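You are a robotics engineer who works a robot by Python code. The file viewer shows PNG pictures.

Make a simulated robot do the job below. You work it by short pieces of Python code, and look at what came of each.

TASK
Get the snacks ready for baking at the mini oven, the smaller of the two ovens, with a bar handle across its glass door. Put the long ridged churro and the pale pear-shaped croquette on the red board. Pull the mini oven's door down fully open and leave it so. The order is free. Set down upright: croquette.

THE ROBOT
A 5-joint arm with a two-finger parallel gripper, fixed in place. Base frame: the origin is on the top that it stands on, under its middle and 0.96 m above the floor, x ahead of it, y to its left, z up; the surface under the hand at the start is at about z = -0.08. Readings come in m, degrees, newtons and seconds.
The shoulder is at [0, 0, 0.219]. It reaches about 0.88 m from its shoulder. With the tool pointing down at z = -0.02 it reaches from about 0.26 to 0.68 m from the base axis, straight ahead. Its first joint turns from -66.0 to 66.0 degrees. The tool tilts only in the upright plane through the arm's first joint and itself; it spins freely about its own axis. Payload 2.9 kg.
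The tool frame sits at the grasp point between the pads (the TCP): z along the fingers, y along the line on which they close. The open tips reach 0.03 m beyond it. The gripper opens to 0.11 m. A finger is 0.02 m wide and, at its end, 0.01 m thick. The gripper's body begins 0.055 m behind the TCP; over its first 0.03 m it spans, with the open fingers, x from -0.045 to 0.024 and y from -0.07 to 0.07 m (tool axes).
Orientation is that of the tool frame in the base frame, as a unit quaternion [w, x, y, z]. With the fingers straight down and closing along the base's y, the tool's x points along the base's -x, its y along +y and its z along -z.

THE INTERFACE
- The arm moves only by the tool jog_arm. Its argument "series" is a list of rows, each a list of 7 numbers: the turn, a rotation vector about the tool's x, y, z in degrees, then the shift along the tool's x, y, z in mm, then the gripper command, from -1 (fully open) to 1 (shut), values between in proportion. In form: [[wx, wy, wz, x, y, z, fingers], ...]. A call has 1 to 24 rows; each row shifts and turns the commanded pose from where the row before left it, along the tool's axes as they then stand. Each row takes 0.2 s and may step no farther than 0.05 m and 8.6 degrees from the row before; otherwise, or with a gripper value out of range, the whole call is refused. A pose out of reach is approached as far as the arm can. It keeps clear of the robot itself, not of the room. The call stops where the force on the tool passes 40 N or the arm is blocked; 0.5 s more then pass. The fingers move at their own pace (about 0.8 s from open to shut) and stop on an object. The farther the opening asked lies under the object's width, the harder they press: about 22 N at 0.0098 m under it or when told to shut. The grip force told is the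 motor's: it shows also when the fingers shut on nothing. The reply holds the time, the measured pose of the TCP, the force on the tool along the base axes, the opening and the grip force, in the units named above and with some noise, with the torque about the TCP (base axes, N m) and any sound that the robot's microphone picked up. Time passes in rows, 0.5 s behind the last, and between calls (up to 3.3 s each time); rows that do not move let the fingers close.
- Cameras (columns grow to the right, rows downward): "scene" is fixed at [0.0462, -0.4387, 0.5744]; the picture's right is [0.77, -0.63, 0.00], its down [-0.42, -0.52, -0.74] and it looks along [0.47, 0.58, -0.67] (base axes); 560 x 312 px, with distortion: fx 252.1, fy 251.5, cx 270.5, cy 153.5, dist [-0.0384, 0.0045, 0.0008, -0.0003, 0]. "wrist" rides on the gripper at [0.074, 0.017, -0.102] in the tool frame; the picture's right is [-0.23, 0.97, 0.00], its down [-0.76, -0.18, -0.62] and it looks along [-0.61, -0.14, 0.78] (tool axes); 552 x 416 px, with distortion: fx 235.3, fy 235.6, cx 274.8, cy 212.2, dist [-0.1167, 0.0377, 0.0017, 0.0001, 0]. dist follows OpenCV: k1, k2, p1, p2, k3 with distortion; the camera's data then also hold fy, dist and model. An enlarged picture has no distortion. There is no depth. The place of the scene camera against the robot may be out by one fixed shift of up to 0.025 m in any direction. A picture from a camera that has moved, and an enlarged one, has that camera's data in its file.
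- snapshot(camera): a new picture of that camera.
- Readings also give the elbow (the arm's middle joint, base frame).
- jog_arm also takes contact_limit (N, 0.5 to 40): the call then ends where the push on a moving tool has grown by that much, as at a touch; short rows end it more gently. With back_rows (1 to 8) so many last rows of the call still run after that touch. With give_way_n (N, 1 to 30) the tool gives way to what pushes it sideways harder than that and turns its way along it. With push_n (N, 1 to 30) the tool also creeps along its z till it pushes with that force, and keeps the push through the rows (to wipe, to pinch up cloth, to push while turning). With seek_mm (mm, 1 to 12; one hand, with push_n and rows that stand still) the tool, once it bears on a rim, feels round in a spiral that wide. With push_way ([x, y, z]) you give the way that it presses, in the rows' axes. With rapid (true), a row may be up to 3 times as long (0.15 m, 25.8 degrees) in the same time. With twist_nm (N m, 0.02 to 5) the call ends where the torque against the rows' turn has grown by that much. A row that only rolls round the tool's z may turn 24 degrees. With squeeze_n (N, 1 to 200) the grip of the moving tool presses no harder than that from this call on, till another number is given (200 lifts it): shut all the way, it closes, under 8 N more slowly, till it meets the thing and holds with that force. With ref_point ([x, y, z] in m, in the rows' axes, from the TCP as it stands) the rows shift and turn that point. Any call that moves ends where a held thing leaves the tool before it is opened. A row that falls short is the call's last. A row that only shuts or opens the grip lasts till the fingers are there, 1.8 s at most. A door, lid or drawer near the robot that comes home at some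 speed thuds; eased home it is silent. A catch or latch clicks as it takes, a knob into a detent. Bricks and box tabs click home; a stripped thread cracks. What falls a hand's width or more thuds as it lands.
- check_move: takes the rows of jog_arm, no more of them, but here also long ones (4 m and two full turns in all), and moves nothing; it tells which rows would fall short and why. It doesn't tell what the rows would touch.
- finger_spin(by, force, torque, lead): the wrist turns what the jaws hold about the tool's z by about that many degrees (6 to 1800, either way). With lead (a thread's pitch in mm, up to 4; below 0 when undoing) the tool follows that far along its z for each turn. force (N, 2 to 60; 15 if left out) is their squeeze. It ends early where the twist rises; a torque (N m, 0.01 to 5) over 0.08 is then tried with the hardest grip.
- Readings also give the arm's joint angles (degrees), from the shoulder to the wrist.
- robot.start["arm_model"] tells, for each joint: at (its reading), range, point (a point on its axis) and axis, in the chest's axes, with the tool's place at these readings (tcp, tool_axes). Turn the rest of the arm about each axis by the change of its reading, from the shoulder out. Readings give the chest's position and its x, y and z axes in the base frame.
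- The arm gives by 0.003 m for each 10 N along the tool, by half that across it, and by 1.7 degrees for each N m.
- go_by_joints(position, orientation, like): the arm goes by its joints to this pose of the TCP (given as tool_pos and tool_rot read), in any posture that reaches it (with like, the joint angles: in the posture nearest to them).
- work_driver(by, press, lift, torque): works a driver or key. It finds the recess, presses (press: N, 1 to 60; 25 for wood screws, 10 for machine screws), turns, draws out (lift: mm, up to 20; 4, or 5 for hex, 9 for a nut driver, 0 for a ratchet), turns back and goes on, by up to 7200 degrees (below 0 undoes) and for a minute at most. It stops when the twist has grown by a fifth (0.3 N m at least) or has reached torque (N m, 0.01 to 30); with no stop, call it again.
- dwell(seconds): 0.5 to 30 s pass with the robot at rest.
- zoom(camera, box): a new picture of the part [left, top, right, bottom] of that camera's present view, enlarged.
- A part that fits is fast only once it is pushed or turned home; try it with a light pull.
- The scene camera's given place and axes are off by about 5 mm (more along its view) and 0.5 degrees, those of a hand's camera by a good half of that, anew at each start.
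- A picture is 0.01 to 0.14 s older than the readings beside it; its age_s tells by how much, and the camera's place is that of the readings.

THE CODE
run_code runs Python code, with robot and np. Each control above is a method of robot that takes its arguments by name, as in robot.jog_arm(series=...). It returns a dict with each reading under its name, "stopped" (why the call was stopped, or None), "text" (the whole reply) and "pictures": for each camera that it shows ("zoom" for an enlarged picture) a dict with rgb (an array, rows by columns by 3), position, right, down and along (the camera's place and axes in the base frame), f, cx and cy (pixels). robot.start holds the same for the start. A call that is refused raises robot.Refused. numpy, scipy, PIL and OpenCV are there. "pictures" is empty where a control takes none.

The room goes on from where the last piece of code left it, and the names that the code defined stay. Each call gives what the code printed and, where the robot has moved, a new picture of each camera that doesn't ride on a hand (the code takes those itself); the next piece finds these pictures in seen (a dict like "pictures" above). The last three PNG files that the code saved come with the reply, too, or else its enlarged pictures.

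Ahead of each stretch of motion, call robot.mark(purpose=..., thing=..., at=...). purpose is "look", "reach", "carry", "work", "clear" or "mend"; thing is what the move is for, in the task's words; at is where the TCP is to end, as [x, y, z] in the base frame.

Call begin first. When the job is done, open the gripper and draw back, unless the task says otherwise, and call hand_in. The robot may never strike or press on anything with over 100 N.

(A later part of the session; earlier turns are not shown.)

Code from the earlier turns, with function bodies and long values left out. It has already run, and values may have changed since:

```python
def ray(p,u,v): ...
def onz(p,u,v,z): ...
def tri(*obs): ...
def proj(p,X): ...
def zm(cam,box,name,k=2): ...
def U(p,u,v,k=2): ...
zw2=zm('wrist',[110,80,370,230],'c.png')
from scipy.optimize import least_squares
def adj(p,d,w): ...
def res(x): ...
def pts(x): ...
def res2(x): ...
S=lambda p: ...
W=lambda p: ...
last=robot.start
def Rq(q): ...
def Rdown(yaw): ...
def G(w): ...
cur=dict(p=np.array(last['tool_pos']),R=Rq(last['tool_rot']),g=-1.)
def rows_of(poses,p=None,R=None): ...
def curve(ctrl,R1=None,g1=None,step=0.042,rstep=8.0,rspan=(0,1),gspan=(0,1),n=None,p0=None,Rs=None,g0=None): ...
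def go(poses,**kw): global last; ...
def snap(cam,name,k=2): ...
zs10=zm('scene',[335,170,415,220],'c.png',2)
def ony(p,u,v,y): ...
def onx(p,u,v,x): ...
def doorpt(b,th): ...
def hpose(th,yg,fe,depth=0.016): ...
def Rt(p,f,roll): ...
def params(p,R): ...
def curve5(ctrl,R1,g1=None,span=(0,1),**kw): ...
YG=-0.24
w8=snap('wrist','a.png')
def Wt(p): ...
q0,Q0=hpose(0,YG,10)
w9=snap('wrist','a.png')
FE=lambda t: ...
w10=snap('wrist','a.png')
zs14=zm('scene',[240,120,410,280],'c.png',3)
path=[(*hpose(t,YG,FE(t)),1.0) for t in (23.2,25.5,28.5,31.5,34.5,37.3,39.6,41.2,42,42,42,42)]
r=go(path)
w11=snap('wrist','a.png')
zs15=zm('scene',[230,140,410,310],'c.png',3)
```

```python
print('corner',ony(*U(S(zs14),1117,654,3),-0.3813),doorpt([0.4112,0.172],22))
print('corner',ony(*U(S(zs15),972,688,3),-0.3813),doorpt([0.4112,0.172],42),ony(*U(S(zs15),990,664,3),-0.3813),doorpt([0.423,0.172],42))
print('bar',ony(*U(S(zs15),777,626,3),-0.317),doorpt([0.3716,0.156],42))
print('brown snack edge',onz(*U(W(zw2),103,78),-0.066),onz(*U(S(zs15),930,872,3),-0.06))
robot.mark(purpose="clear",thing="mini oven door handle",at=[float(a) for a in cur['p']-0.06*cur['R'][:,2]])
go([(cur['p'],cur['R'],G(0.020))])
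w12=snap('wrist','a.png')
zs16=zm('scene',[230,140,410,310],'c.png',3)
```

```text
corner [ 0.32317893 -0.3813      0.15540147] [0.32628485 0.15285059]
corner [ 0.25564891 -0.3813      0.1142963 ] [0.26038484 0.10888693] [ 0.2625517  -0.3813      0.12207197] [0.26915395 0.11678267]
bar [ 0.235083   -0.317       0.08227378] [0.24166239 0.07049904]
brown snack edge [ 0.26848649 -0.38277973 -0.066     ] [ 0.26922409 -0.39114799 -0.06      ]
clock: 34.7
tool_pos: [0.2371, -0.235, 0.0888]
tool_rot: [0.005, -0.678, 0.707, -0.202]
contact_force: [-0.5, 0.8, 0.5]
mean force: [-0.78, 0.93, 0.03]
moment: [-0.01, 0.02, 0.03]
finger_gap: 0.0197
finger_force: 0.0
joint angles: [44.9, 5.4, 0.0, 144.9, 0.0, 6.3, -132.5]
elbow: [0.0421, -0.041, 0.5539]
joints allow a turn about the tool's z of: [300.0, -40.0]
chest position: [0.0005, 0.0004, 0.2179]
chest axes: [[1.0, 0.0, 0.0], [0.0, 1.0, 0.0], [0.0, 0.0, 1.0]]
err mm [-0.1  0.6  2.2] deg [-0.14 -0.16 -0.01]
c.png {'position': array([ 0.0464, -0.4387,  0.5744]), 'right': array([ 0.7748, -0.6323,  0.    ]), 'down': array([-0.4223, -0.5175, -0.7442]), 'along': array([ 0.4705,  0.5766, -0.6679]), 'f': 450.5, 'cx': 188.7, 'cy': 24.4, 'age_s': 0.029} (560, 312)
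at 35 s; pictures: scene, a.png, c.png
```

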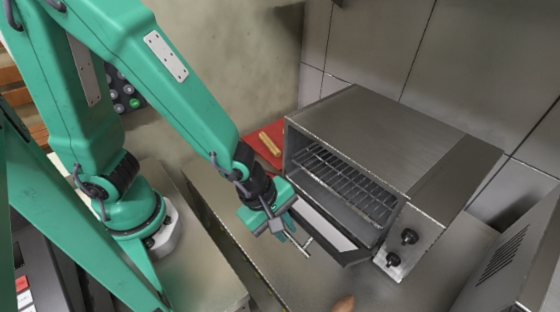

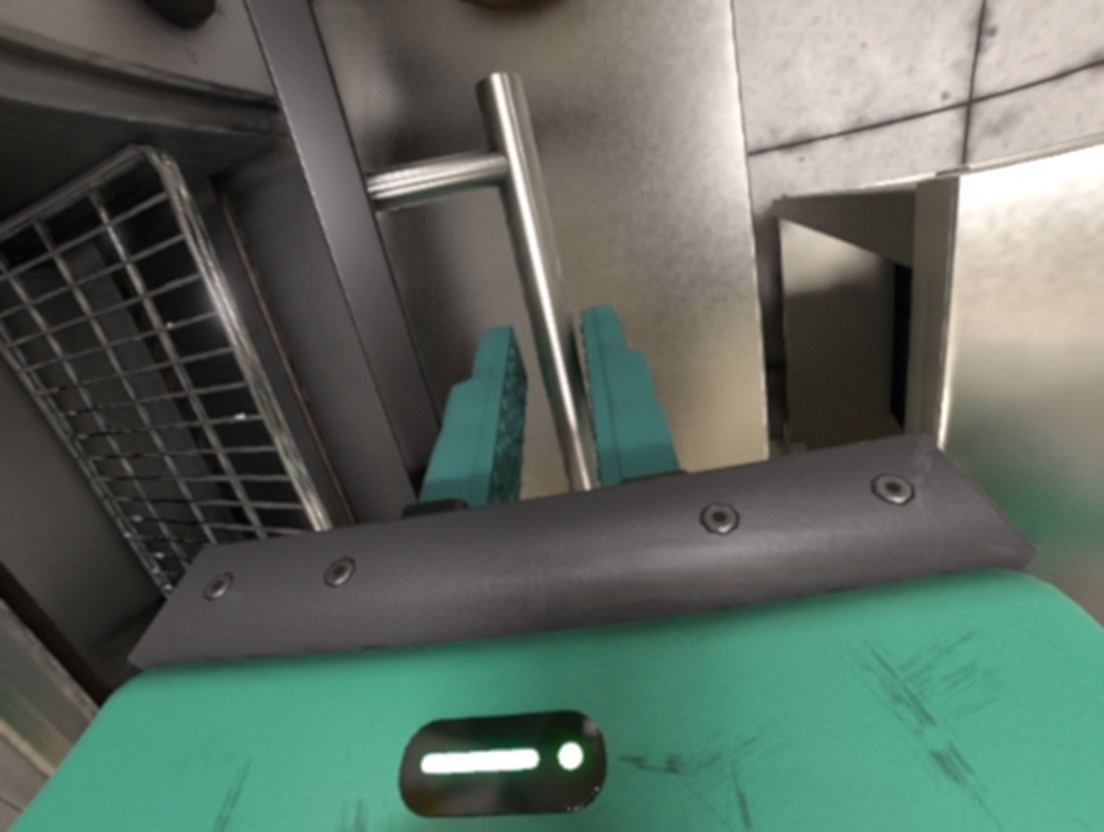

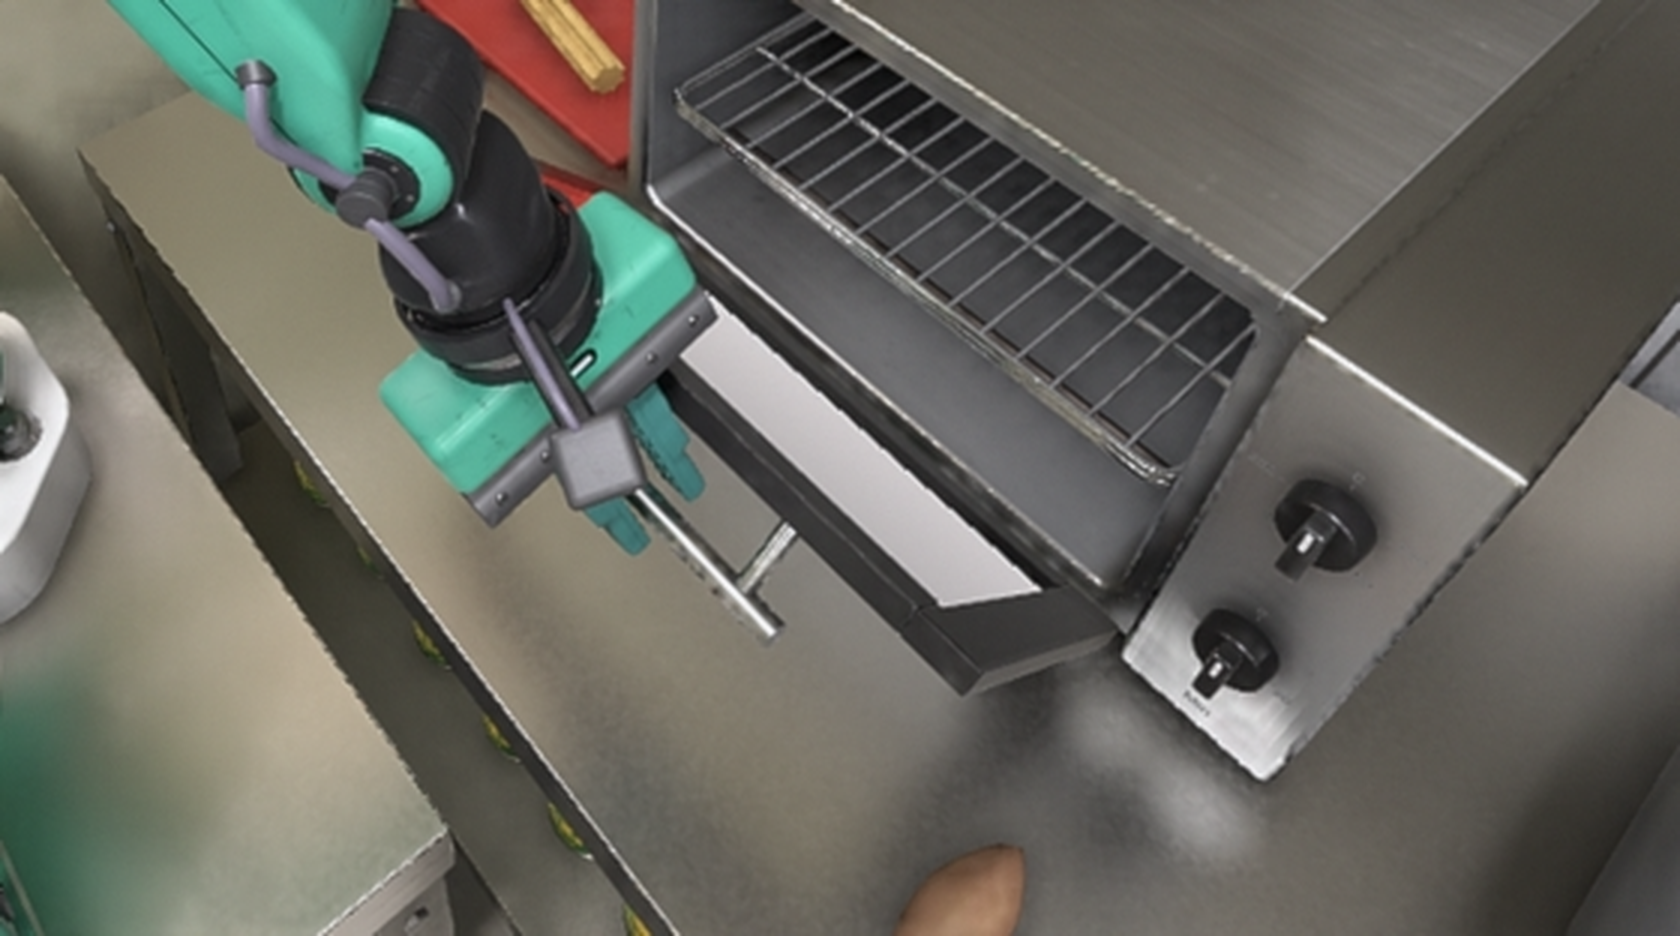

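```python
zw6=zm('wrist',[170,130,370,270],'a.png')
zs17=zm('scene',[270,205,360,280],'b.png',2)
T=np.array(last['tool_pos']);Rm=Rq(last['tool_rot'])
for uv in [(511,326),(486,333),(473,378),(452,386),(437,440),(421,497),(582,311),(612,308),(626,348),(644,352),(677,470)]:
    o,r_=ray(*U(Wt(w12),*uv));o=Rm.T@(o-T);r_=Rm.T@r_;print(uv,(o+r_*(0.01-o[0])/r_[0]).round(4))
obsP=[(0,'bar',U(Wt(w8),496,68)),(0,'bar',U(Wt(w9),481,70)),(0,'bar',U(S(zs10),372,334)),(0,'bar',U(Wt(zw2),127,456)),
(1,'bar',U(Wt(w10),484,72)),(1,'bar',U(S(zs14),874,621,3)),(2,'bar',U(Wt(w11),489,76)),(2,'bar',U(S(zs15),777,626,3)),(3,'bar',U(Wt(w12),499,81)),(3,'bar',U(S(zs16),772,633,3)),
(0,'cf',U(S(zs10),899,395)),(0,'cf',U(Wt(zw2),22,612)),(1,'cf',U(S(zs14),1117,654,3)),(2,'cf',U(S(zs15),972,688,3)),(3,'cf',U(S(zs16),963,696,3)),
(0,'cb',U(S(zs10),932,360)),(2,'cb',U(S(zs15),990,664,3))]
obsL=[(0,'cf',U(Wt(w9),243,0)),(0,'cf',U(Wt(w8),330,10)),(1,'cf',U(Wt(w10),253,0)),(1,'cb',U(Wt(w10),195,0)),(2,'cf',U(Wt(w11),290,0)),(2,'cb',U(Wt(w11),227,0)),(2,'cb',U(Wt(w11),405,510)),
(3,'cf',U(Wt(w12),311,0)),(3,'cf',U(Wt(w12),434,420)),(3,'cb',U(Wt(w12),246,0)),(3,'cb',U(Wt(w12),408,490))]
def rot2(b,h,th):
    t=np.radians(th);d=np.array(b)-h;return h+np.array([d[0]*np.cos(t)-d[1]*np.sin(t),d[0]*np.sin(t)+d[1]*np.cos(t)])
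def rd(v):
    h=v[:2];g=dict(bar=(v[2:4],v[4]),cf=(v[5:7],v[7]),cb=(v[5:7]+[v[8],0],v[7]));th=np.r_[0,v[9:12]];r=[]
    for i,k,ob in obsP:
        a=rot2(g[k][0],h,th[i]);o,d=ray(*ob);e=np.array([a[0],g[k][1],a[1]])-o;r+=list((e-d*(e@d))/0.0015)
    for i,k,ob in obsL:
        a=rot2(g[k][0],h,th[i]);o,d=ray(*ob);n=np.array([d[2],-d[0]]);r.append((a-o[[0,2]])@n/np.linalg.norm(n)/0.0015)
    return np.r_[r,(h-[0.418,-0.056])/0.006,(v[2]-0.372)/0.001]
v=least_squares(rd,[0.418,-0.056,0.372,0.157,-0.317,0.4112,0.172,-0.381,0.012,22,42,43]).x
print(v.round(4),np.abs(rd(v)).max())
for k,b in dict(bar=v[2:4],cf=v[5:7],cb=v[5:7]+[v[8],0]).items():
    a=rot2(b,v[:2],v[11]);X=Rm.T@(np.array([a[0],-0.24,a[1]])-T);d=Rm.T@[0,1,0];print(k,a.round(4),(X-d*X[0]/d[0]).round(4))
```

```text
a.png {'position': array([ 0.1854, -0.2771,  0.1982]), 'right': array([-0.9131,  0.2178, -0.3447]), 'down': array([0.056 , 0.9044, 0.423 ]), 'along': array([ 0.4039,  0.367 , -0.8379]), 'f': 626.6, 'cx': 289.6, 'cy': 243.2, 'age_s': 0.056} (552, 417)
b.png {'position': array([ 0.0464, -0.4387,  0.5744]), 'right': array([ 0.7748, -0.6323,  0.    ]), 'down': array([-0.4223, -0.5175, -0.7442]), 'along': array([ 0.4705,  0.5766, -0.6679]), 'f': 1023.4, 'cx': 96.6, 'cy': -209.8, 'age_s': 0.029} (560, 312)
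(511, 326) [ 0.01   -0.012   0.0292]
(486, 333) [ 0.01   -0.02    0.0282]
(473, 378) [ 0.01   -0.0208  0.003 ]
(452, 386) [ 0.01   -0.0264  0.0011]
(437, 440) [ 0.01   -0.0262 -0.021 ]
(421, 497) [ 0.01   -0.0262 -0.0385]
(582, 311) [0.01   0.0102 0.0291]
(612, 308) [0.01   0.0192 0.0269]
(626, 348) [0.01   0.0201 0.0026]
(644, 352) [ 0.01    0.0242 -0.001 ]
(677, 470) [ 0.01    0.0235 -0.0424]
[ 4.07600e-01 -5.80000e-02  3.71500e-01  1.56400e-01 -3.15800e-01
  4.10700e-01  1.74700e-01 -3.81500e-01  1.11000e-02  2.21164e+01
  4.15854e+01  4.22255e+01] 2.0039580217874517
bar [0.2368 0.0765] [0.     0.0039 0.0121]
cf [0.2535 0.1164] [ 0.     -0.0237 -0.0225]
cb [0.2617 0.1239] [ 0.     -0.0338 -0.0274]
at 35 s; pictures: a.png, b.png
```

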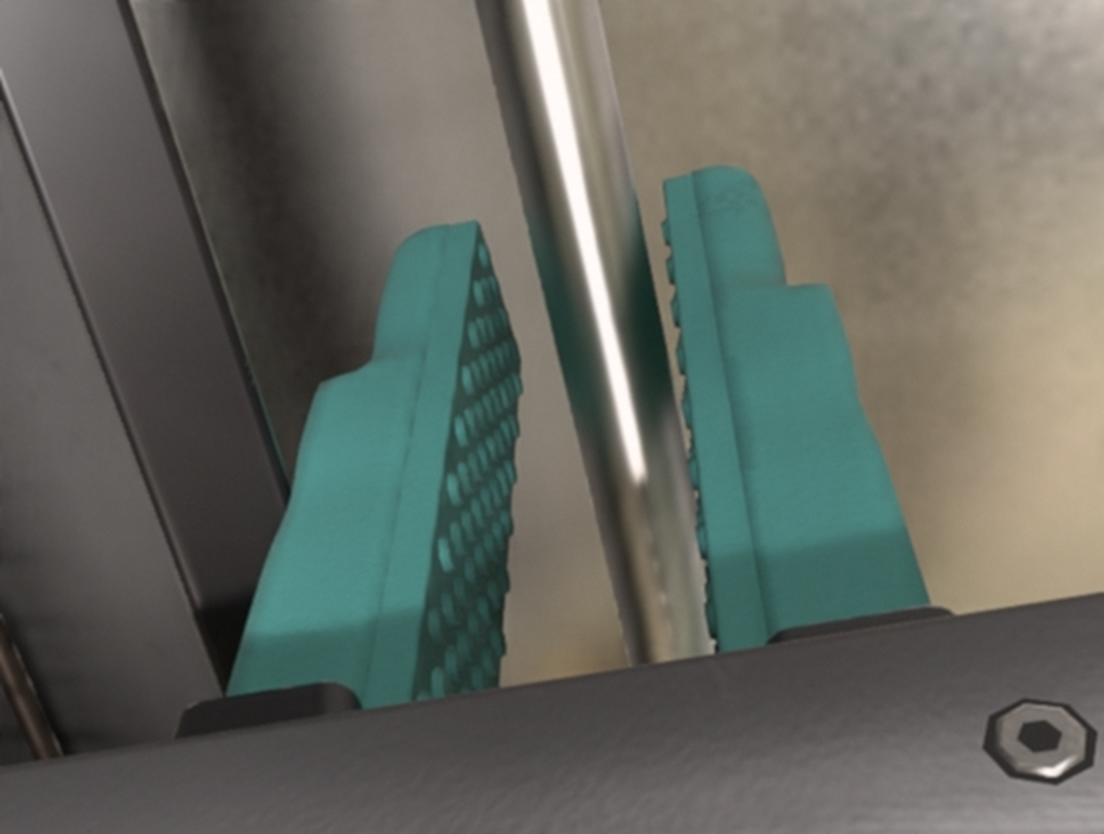

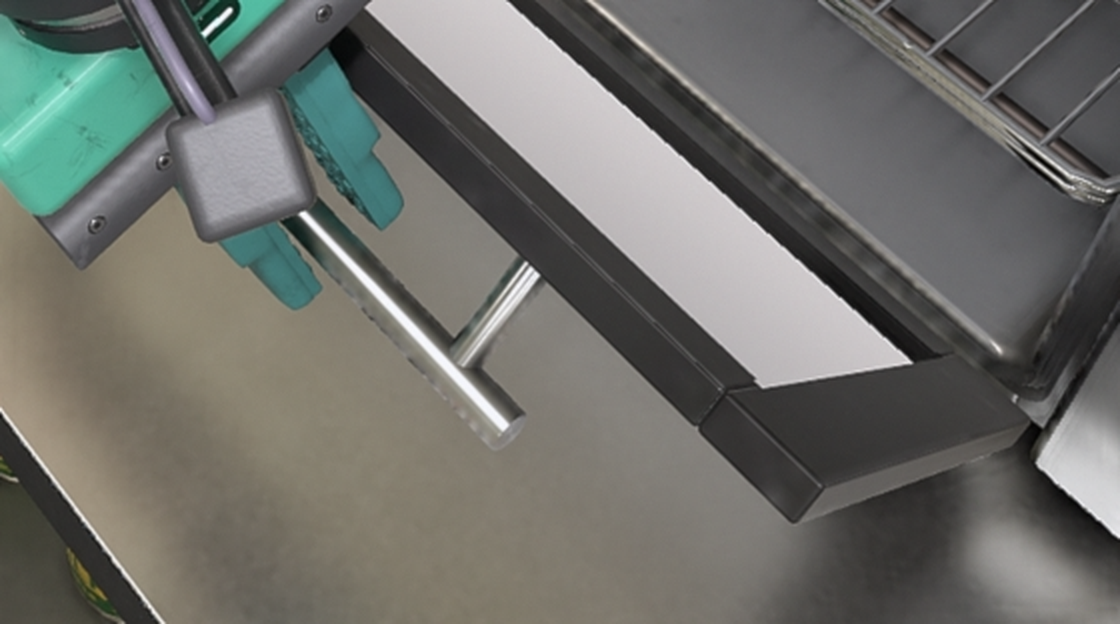

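```python
from scipy.optimize import brentq
H=np.array([0.409,-0.0585]);CF=np.array([0.4107,0.1745]);BAR=np.array([0.3715,0.1564])
def epose(th,zc,fe,yb=-0.020,yg=-0.238):
    c=doorpt(CF,th);q=np.array([c[0],yg,c[1]])
    for _ in range(8):
        psi=np.arctan2(q[1],q[0]);f=np.arctan(np.tan(np.radians(fe))/np.cos(psi))
        z=np.array([np.sin(f)*np.cos(psi),np.sin(f)*np.sin(psi),-np.cos(f)]);y=np.cross([0,1,0],z);y/=np.linalg.norm(y)
        q=np.array([c[0],yg,c[1]])-zc*z-yb*y
    return q,np.stack([np.cross(y,z),y,z],1)
def wd(q,Q):return np.linalg.norm(q-0.201*Q[:,2]-[0,0,0.218])
print('now',cur['p'],wd(cur['p'],cur['R']))
def femax(th,zc,**k): return brentq(lambda f:wd(*epose(th,zc,f,**k))-0.262,-5,28)
for th in(42.5,44,46,50,56,62,70,76,80,84):
    fe=femax(th,0.011);print(th,round(fe,1),epose(th,0.011,fe)[0].round(4),doorpt(BAR,th).round(3))
plan=[(42.5,-0.016,17,-0.0242,-0.229),(42.5,-0.006,16.5,-0.0242,-0.230),(42.7,0.003,16,-0.023,-0.231),(43.5,0.009,15.5,-0.021,-0.233)]
path=[(*epose(*a),G(0.02)) for a in plan]
for th,yg in[(45,-0.235),(47.3,-0.237),(50,-0.238),(52.7,-0.238),(54.8,-0.238),(56,-0.238),(56,-0.238),(56,-0.238)]:
    path.append((*epose(th,0.011,min(15,femax(th,0.011,yg=yg)),yg=yg),G(0.02)))
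print(np.round(rows_of(path),1));print([round(wd(q,Q),3) for q,Q,g in path]);print(robot.check_move(series=rows_of(path))['text'])
```

```text
now [ 0.23720825 -0.23557679  0.08656169] 0.2609873115719993
42.5 17.2 [ 0.2306 -0.2348  0.1186] [0.236 0.075]
44 16.1 [ 0.2262 -0.2349  0.1149] [0.233 0.07 ]
46 14.8 [ 0.2205 -0.2351  0.1097] [0.228 0.064]
50 12.4 [ 0.2098 -0.2354  0.0987] [0.22  0.051]
56 9.4 [ 0.1953 -0.2359  0.0806] [0.21  0.031]
62 7.1 [ 0.1829 -0.2363  0.0607] [0.202 0.009]
70 5.0 [ 0.1698 -0.2367  0.0319] [ 0.194 -0.02 ]
76 4.1 [ 0.1626 -0.2369  0.009 ] [ 0.191 -0.043]
80 3.9 [ 0.1591 -0.2369 -0.0068] [ 0.191 -0.058]
84 4.0 [ 0.1567 -0.2368 -0.0229] [ 0.191 -0.073]
[[ 0.2  0.2  0.  -0.2  1.1 -7.   0.6]
 [-0.5 -0.4 -0.1  1.   0.  -9.9  0.6]
 [-0.5 -0.4 -0.1  0.9 -0.5 -8.6  0.6]
 [-0.5 -0.3 -0.1  1.6  0.8 -4.2  0.6]
 [-0.5 -0.1 -0.1  1.2  4.3  1.1  0.6]
 [-1.  -0.5 -0.3  0.9  7.8  4.8  0.6]
 [-1.4 -1.  -0.4 -0.3  8.8  5.7  0.6]
 [-1.4 -1.1 -0.3 -1.3  8.3  6.2  0.6]
 [-1.  -0.8 -0.2 -1.   6.1  5.3  0.6]
 [-0.5 -0.5 -0.1 -0.6  3.3  3.2  0.6]
 [ 0.   0.   0.   0.   0.   0.   0.6]
 [ 0.   0.   0.   0.   0.   0.   0.6]]
[np.float64(0.258), np.float64(0.259), np.float64(0.261), np.float64(0.263), np.float64(0.263), np.float64(0.262), np.float64(0.262), np.float64(0.262), np.float64(0.262), np.float64(0.262), np.float64(0.262), np.float64(0.262)]
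every row is in reach
at 35 s; pictures: scene
```

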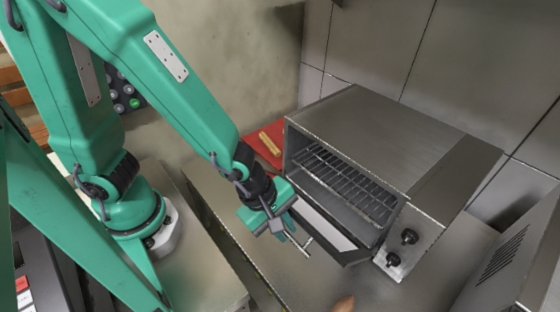

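```python
robot.mark(purpose="work",thing="mini oven door",at=[0.157,-0.237,-0.022])
OFF=np.array([0,0,-0.002])
path=[(q+OFF,Rt(q+OFF,*params(q,Q)),g) for q,Q,g in path]
r=go(path)
w13=snap('wrist','a.png')
zs18=zm('scene',[240,190,400,310],'c.png',3)
```

```text
clock: 37.2
tool_pos: [0.194, -0.236, 0.081]
tool_rot: [-0.011, -0.696, 0.707, -0.125]
contact_force: [-1.1, 0.5, -0.4]
mean force: [-0.11, -0.26, -0.52]
moment: [0.01, 0.0, 0.01]
finger_gap: 0.0197
finger_force: 0.1
joint angles: [50.4, 5.1, 0.0, 144.8, 0.0, 15.8, -139.5]
elbow: [0.0374, -0.0445, 0.559]
joints allow a turn about the tool's z of: [310.0, -30.0]
chest position: [0.0005, 0.0004, 0.2179]
chest axes: [[1.0, 0.0, 0.0], [0.0, 1.0, 0.0], [0.0, 0.0, 1.0]]
err mm [-1.3 -0.1  2.4] deg [0.09 0.11 0.02]
c.png {'position': array([ 0.0464, -0.4387,  0.5744]), 'right': array([ 0.7748, -0.6323,  0.    ]), 'down': array([-0.4223, -0.5175, -0.7442]), 'along': array([ 0.4705,  0.5766, -0.6679]), 'f': 634.5, 'cx': 151.8, 'cy': -92.2, 'age_s': 0.037} (560, 312)
at 37 s; pictures: scene, a.png, c.png
```

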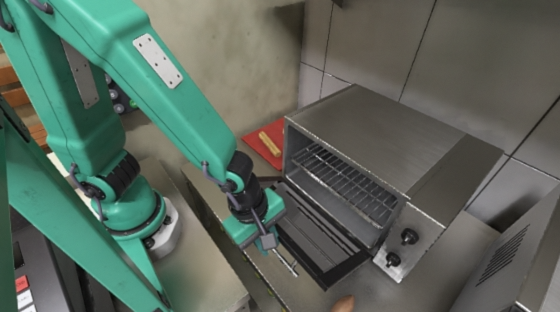

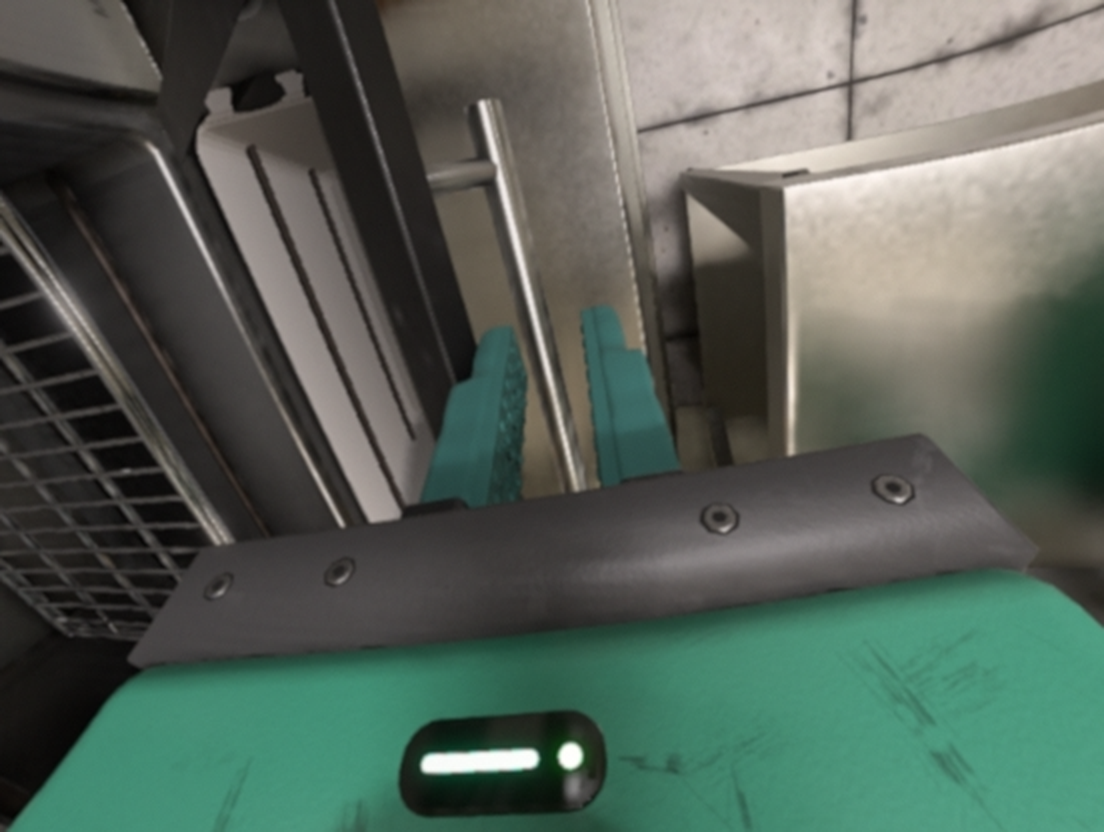

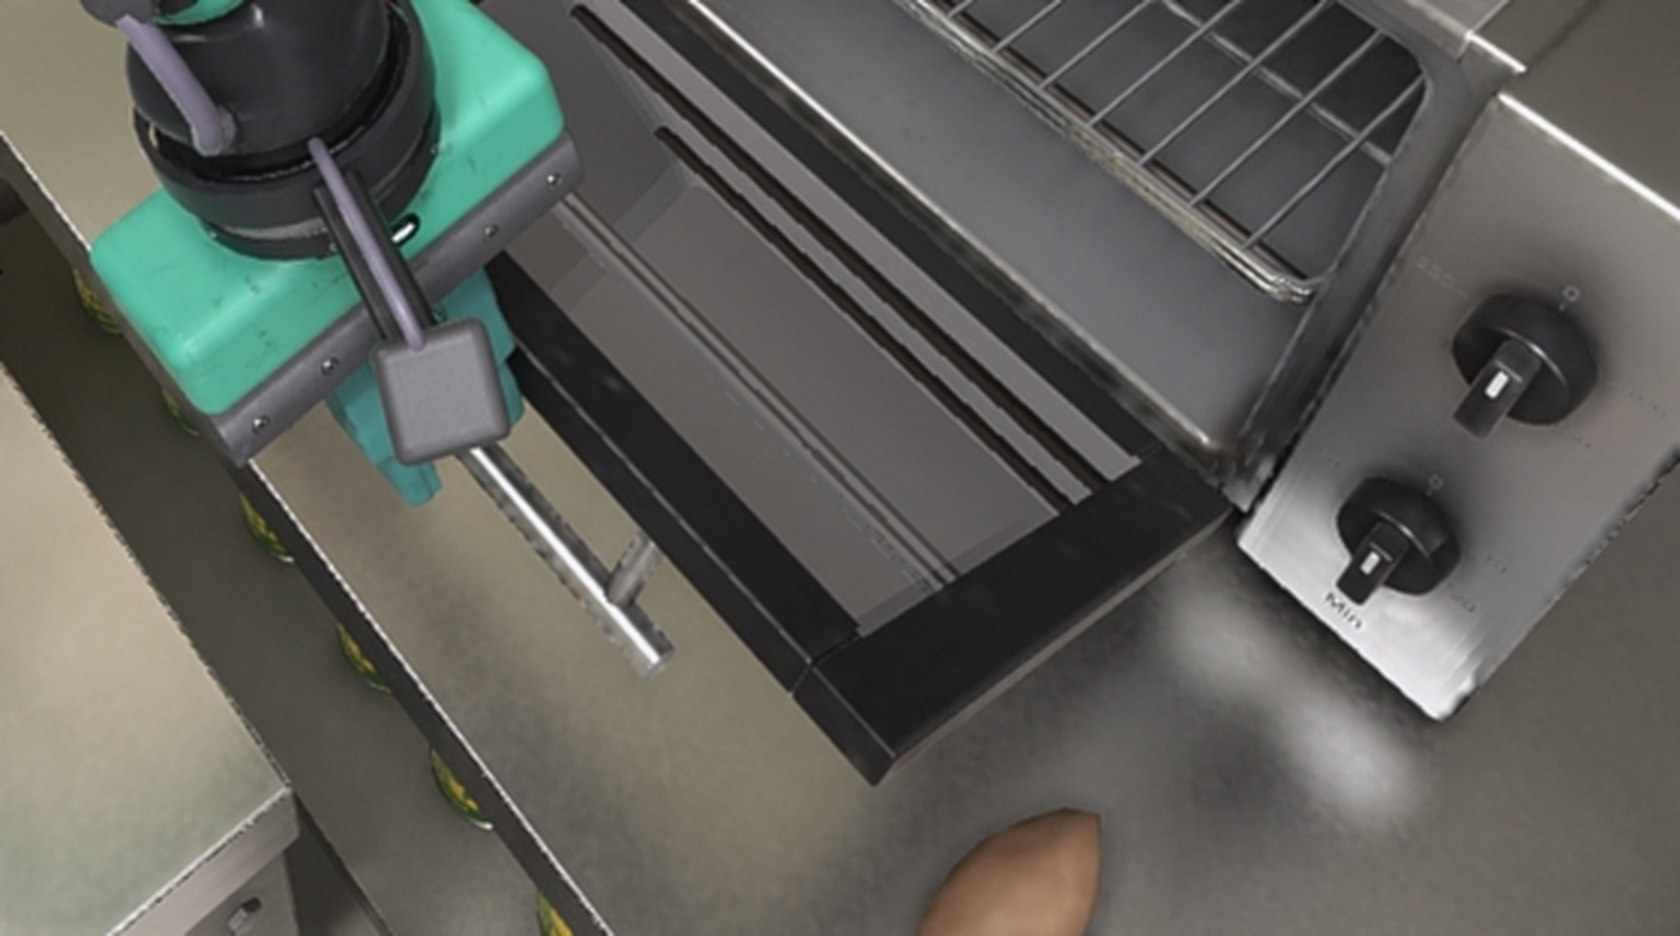

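```python
for uv in[(785,185),(788,455)]:print('robot table edge',onz(*U(Wt(w13),*uv),0).round(4))
print(tri(U(Wt(w13),785,185),U(Wt(w12),960,172)),tri(U(Wt(w13),785,185),U(S(zs18),290,790,3)))
obsP+=[(4,'bar',U(Wt(w13),485,106)),(4,'bar',U(S(zs18),658,664,3)),(4,'cf',U(S(zs18),876,786,3)),(4,'cb',U(S(zs18),893,760,3))]
obsL+=[(4,'cf',U(Wt(w13),376,0)),(4,'cf',U(Wt(w13),474,335)),(4,'cb',U(Wt(w13),331,0)),(4,'cb',U(Wt(w13),450,380))]
def rd(v):
    h=v[:2];g=dict(bar=(v[2:4],v[4]),cf=(v[5:7],v[7]),cb=(v[5:7]+[v[8],0],v[7]));th=np.r_[0,v[9:]];r=[]
    for i,k,ob in obsP:
        a=rot2(g[k][0],h,th[i]);o,d=ray(*ob);e=np.array([a[0],g[k][1],a[1]])-o;r+=list((e-d*(e@d))/0.0015)
    for i,k,ob in obsL:
        a=rot2(g[k][0],h,th[i]);o,d=ray(*ob);n=np.array([d[2],-d[0]]);r.append((a-o[[0,2]])@n/np.linalg.norm(n)/0.0015)
    return np.r_[r,(h-[0.414,-0.058])/0.006,(v[2]-0.372)/0.001]
def report():
    print(v.round(4).tolist(),np.abs(rd(v)).max())
    T=np.array(last['tool_pos']);Rm=Rq(last['tool_rot'])
    for k,b in dict(bar=v[2:4],cf=v[5:7],cb=v[5:7]+[v[8],0]).items():
        a=rot2(b,v[:2],v[-1]);X=Rm.T@(np.array([a[0],-0.24,a[1]])-T);d=Rm.T@[0,1,0];print(k,a.round(4),(X-d*X[0]/d[0]).round(4))
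v=least_squares(rd,np.r_[v,56]).x;report()
```

```text
robot table edge [ 0.1183 -0.2696  0.    ]
robot table edge [ 0.1185 -0.1562  0.    ]
(array([ 0.1182, -0.2697, -0.0008]), [0.0001, 0.0001]) (array([ 0.1163, -0.2687, -0.008 ]), [0.0004, 0.0004])
[0.4067, -0.0578, 0.3715, 0.156, -0.3157, 0.4109, 0.1745, -0.3815, 0.011, 22.1953, 41.7064, 42.3558, 57.0169] 2.4979836287976807
bar [0.2082 0.0291] [ 0.     -0.0056  0.0545]
cf [0.2142 0.0722] [ 0.     -0.0185  0.0121]
cb [0.2201 0.0815] [ 0.     -0.0259  0.0038]
at 37 s; pictures: none, as the robot has not moved
```

```python
H=v[:2].copy();CF=v[5:7].copy();OFF=np.array([0.001,0,-0.0024])
def ep(th,zc=0.013,yb=-0.0185,g=G(0.02)):
    q,Q=epose(th,zc,femax(th,zc,yb=yb),yb=yb);return q+OFF,Rt(q+OFF,*params(q,Q)),g
path=[ep(t) for t in (58,60,62.5,65.3,68,70.5,72.8,74.8,76.2,77,77,77)]
print(np.round(rows_of(path),1)[:3],path[-1][0]);c=robot.check_move(series=rows_of(path+[ep(81),ep(86)]))['text'];print(c)
if 'every' in c:
    r=go(path)
    w14=snap('wrist','a.png')
    zs19=zm('scene',[210,180,400,310],'c.png',3)
```

```text
[[-0.6 -0.6 -0.3 -0.6  2.9  1.7  0.6]
 [-0.8 -0.7 -0.1 -0.9  5.1  5.8  0.6]
 [-0.9 -0.9 -0.2 -1.1  6.   7.6  0.6]] [ 0.16295928 -0.23667022  0.00782414]
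every row is in reach
clock: 39.7
tool_pos: [0.1621, -0.2358, 0.0094]
tool_rot: [-0.012, -0.705, 0.706, -0.064]
contact_force: [0.2, 0.0, 0.4]
mean force: [-0.55, -0.31, 0.11]
moment: [0.01, -0.02, -0.04]
finger_gap: 0.0199
finger_force: 0.0
joint angles: [55.4, 19.7, 0.0, 144.8, 0.0, 8.1, -145.3]
elbow: [0.0792, -0.1166, 0.5291]
joints allow a turn about the tool's z of: [310.0, -20.0]
chest position: [0.0005, 0.0004, 0.2179]
chest axes: [[1.0, 0.0, 0.0], [0.0, 1.0, 0.0], [0.0, 0.0, 1.0]]
err mm [-0.9  0.9  1.6] deg [-0.3  -0.18 -0.04]
c.png {'position': array([ 0.0464, -0.4387,  0.5744]), 'right': array([ 0.7748, -0.6323,  0.    ]), 'down': array([-0.4223, -0.5175, -0.7442]), 'along': array([ 0.4705,  0.5766, -0.6679]), 'f': 587.0, 'cx': 196.9, 'cy': -62.0, 'age_s': 0.045} (560, 312)
at 40 s; pictures: scene, a.png, c.png
```

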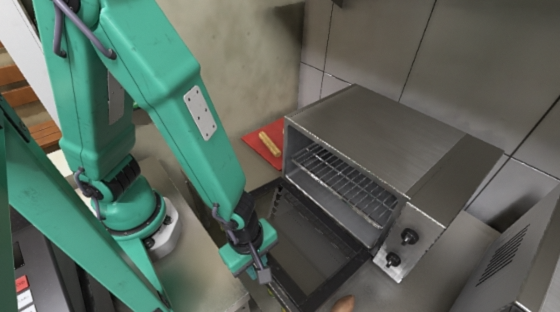

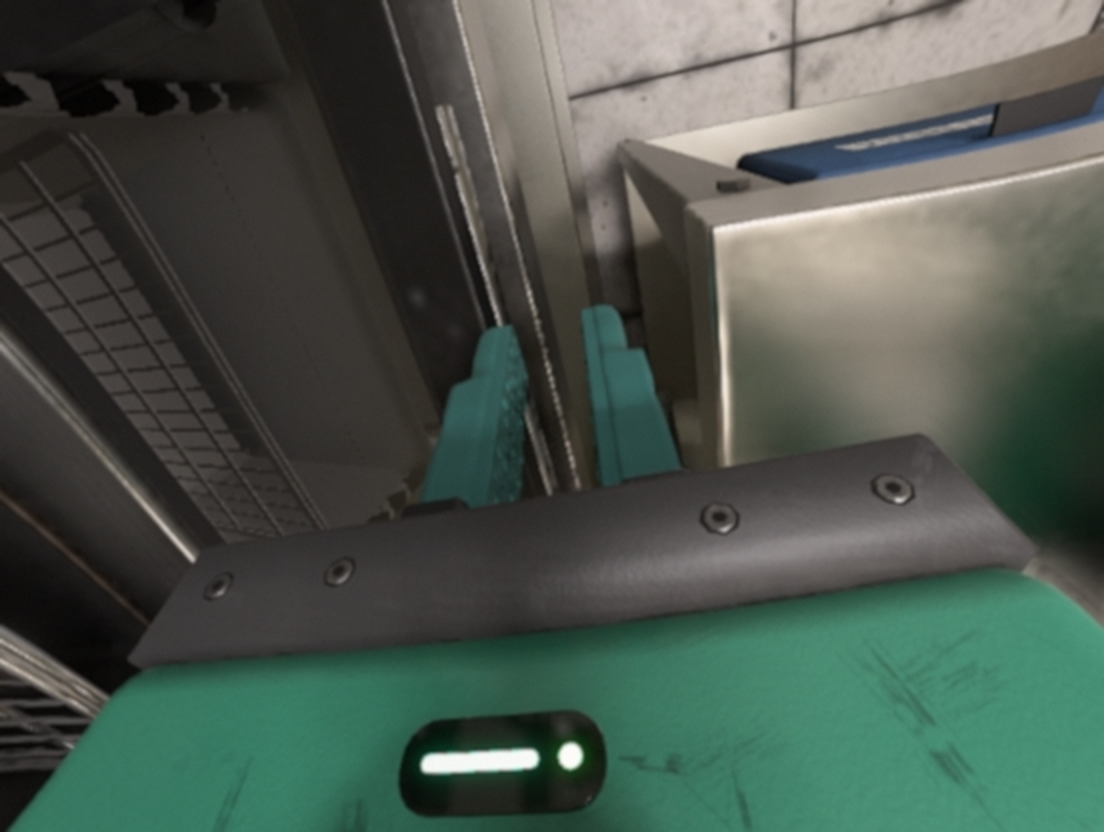

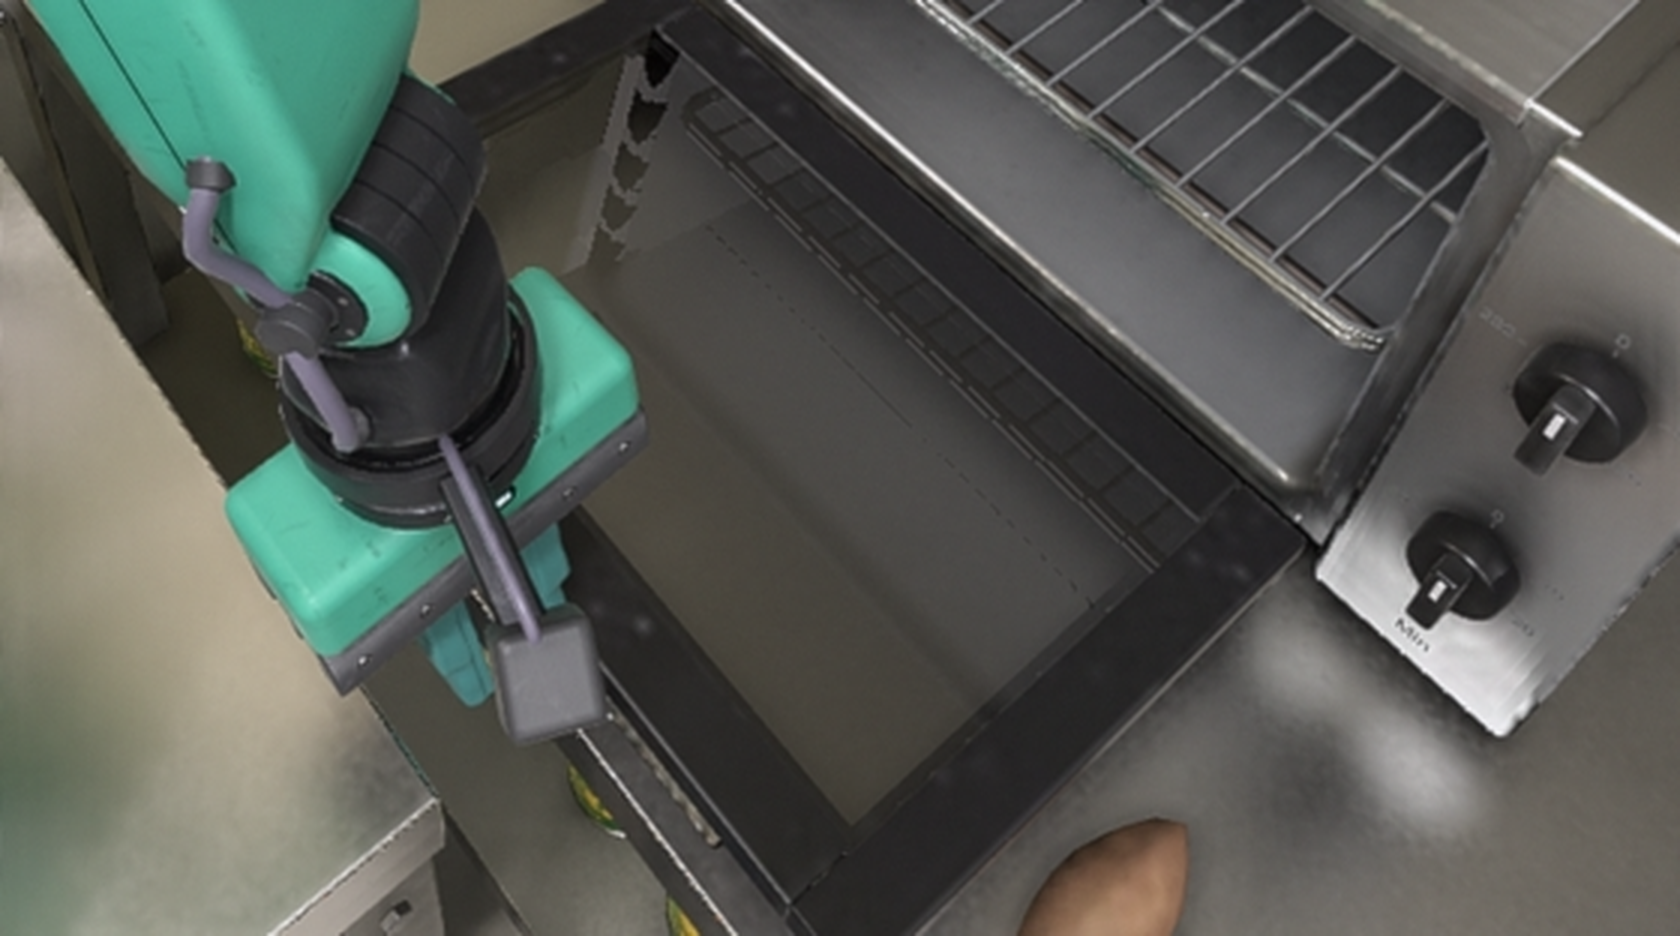

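```python
obsL+=[(5,'cb',U(Wt(w14),386,0)),(5,'cb',U(Wt(w14),483,325)),(5,'cb',U(S(zs19),790,905,3)),(5,'cb',U(S(zs19),607,680,3))]
v=least_squares(rd,np.r_[v,77]).x;report()
for ob in [U(Wt(w14),386,0),U(Wt(w14),483,325),U(S(zs19),790,905,3),U(S(zs19),607,680,3)]:
    o,d=ray(*ob);n=np.array([d[2],-d[0]]);n/=np.linalg.norm(n)
    print([round(1000*(rot2(v[5:7]+[v[8],0],v[:2],t)-o[[0,2]])@n,1) for t in (74,76,78,80,82,84,86)])
zw7=zm('wrist',[170,90,330,230],'a.png')
zs20=zm('scene',[250,255,340,312],'b.png',2)
```

```text
[0.406, -0.0598, 0.3716, 0.1555, -0.3158, 0.4108, 0.1747, -0.3816, 0.0108, 22.0376, 41.3657, 42.0193, 56.4029, 79.5243] 2.396999402818567
bar [ 0.188  -0.0544] [ 0.     -0.0211  0.0659]
cf [ 0.1763 -0.0123] [ 0.     -0.0125  0.0228]
cb [ 0.1782 -0.0017] [ 0.     -0.0153  0.0123]
[np.float64(-11.7), np.float64(-6.7), np.float64(-2.0), np.float64(2.4), np.float64(6.6), np.float64(10.6), np.float64(14.3)]
[np.float64(-10.9), np.float64(-5.9), np.float64(-1.2), np.float64(3.3), np.float64(7.6), np.float64(11.6), np.float64(15.4)]
[np.float64(-13.6), np.float64(-9.1), np.float64(-4.8), np.float64(-0.8), np.float64(3.0), np.float64(6.5), np.float64(9.8)]
[np.float64(-14.3), np.float64(-9.8), np.float64(-5.5), np.float64(-1.4), np.float64(2.3), np.float64(5.8), np.float64(9.1)]
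a.png {'position': array([ 0.1373, -0.2977,  0.12  ]), 'right': array([-0.9696,  0.2249, -0.0957]), 'down': array([0.1366, 0.8234, 0.5509]), 'along': array([ 0.2027,  0.5211, -0.829 ]), 'f': 667.4, 'cx': 351.4, 'cy': 365.8, 'age_s': 0.039} (552, 417)
b.png {'position': array([ 0.0464, -0.4387,  0.5744]), 'right': array([ 0.7748, -0.6323,  0.    ]), 'down': array([-0.4223, -0.5175, -0.7442]), 'along': array([ 0.4705,  0.5766, -0.6679]), 'f': 1329.4, 'cx': 148.1, 'cy': -539.7, 'age_s': 0.045} (560, 312)
at 40 s; pictures: a.png, b.png
```

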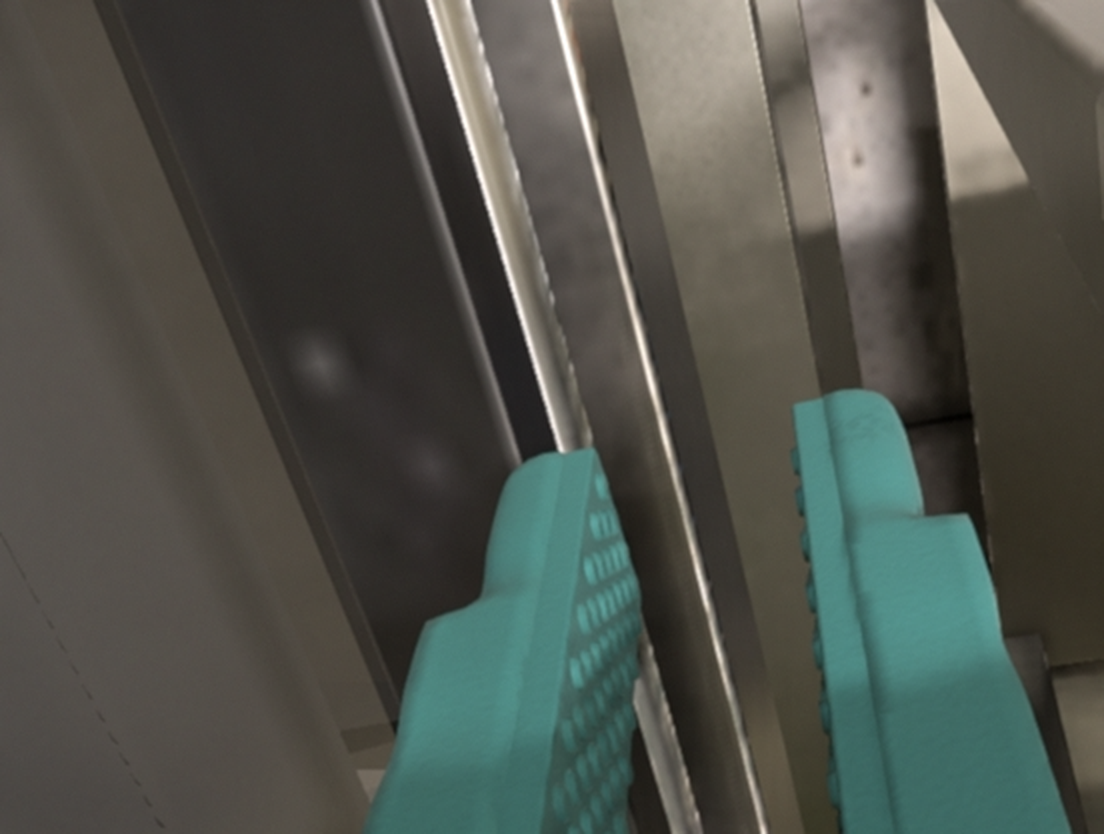

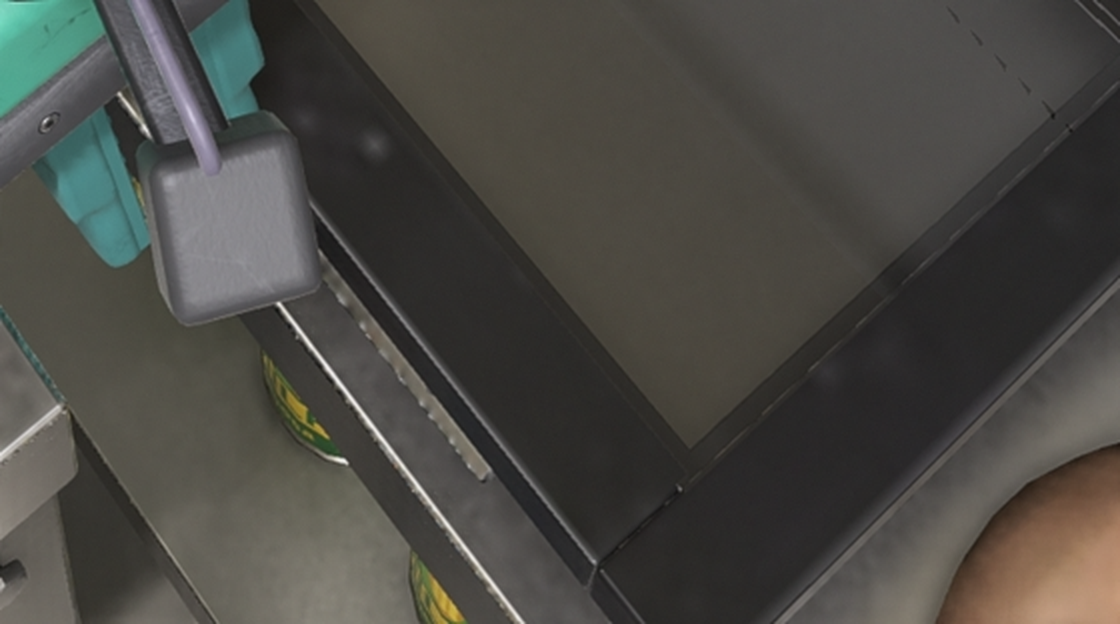

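```python
zs21=zm('scene',[235,165,305,215],'a.png',2)
print('bar end',ony(*U(S(zs20),488,474),-0.316),tri(U(S(zs20),488,474),U(Wt(w14),443,108)))
print('joint closed',onz(*U(S(zs10),770,256),0.172),'joint now',ony(*U(S(zs20),596,566),onz(*U(S(zs10),770,256),0.172)[1]))
for z in(-0.002,-0.01,-0.02,-0.03):
    print(z,onz(*U(Wt(zw7),372,0),z).round(4),onz(*U(Wt(zw7),130,0),z).round(4),onz(*U(S(zs20),596,566),z).round(4),onz(*U(S(zs20),680,488),z).round(4))
for z in(-0.08,-0.084):print('table edge',onz(*U(Wt(zw7),558,0),z).round(4),onz(*U(S(zs20),400,465),z).round(4),onz(*U(Wt(w9),915,200),z).round(4))
zw8=zm('wrist',[0,0,276,208],'b.png')
```

```text
a.png {'position': array([ 0.0464, -0.4387,  0.5744]), 'right': array([ 0.7748, -0.6323,  0.    ]), 'down': array([-0.4223, -0.5175, -0.7442]), 'along': array([ 0.4705,  0.5766, -0.6679]), 'f': 1564.6, 'cx': 282.9, 'cy': -71.6, 'age_s': 0.045} (560, 312)
bar end [ 0.18962333 -0.316      -0.07375932] (array([ 0.1923, -0.3155, -0.0744]), [0.0025, 0.0025])
joint closed [ 0.42110917 -0.3536126   0.172     ] joint now [ 0.1798763  -0.3536126  -0.01443411]
-0.002 [ 0.1804 -0.2943 -0.002 ] [ 0.2006 -0.2988 -0.002 ] [ 0.1766 -0.3557 -0.002 ] [ 0.1983 -0.3564 -0.002 ]
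-0.01 [ 0.1831 -0.2942 -0.01  ] [ 0.2046 -0.299  -0.01  ] [ 0.1787 -0.3544 -0.01  ] [ 0.2007 -0.355  -0.01  ]
-0.02 [ 0.1864 -0.2941 -0.02  ] [ 0.2096 -0.2993 -0.02  ] [ 0.1813 -0.3527 -0.02  ] [ 0.2037 -0.3533 -0.02  ]
-0.03 [ 0.1898 -0.294  -0.03  ] [ 0.2146 -0.2995 -0.03  ] [ 0.1839 -0.351  -0.03  ] [ 0.2067 -0.3517 -0.03  ]
table edge [ 0.1816 -0.2878 -0.08  ] [ 0.1775 -0.3011 -0.08  ] [ 0.174  -0.2191 -0.08  ]
table edge [ 0.1824 -0.2877 -0.084 ] [ 0.1784 -0.3002 -0.084 ] [ 0.1722 -0.2183 -0.084 ]
b.png {'position': array([ 0.1373, -0.2977,  0.12  ]), 'right': array([-0.9696,  0.2249, -0.0957]), 'down': array([0.1366, 0.8234, 0.5509]), 'along': array([ 0.2027,  0.5211, -0.829 ]), 'f': 426.6, 'cx': 548.6, 'cy': 424.7, 'age_s': 0.039} (552, 417)
at 40 s; pictures: a.png, b.png
```

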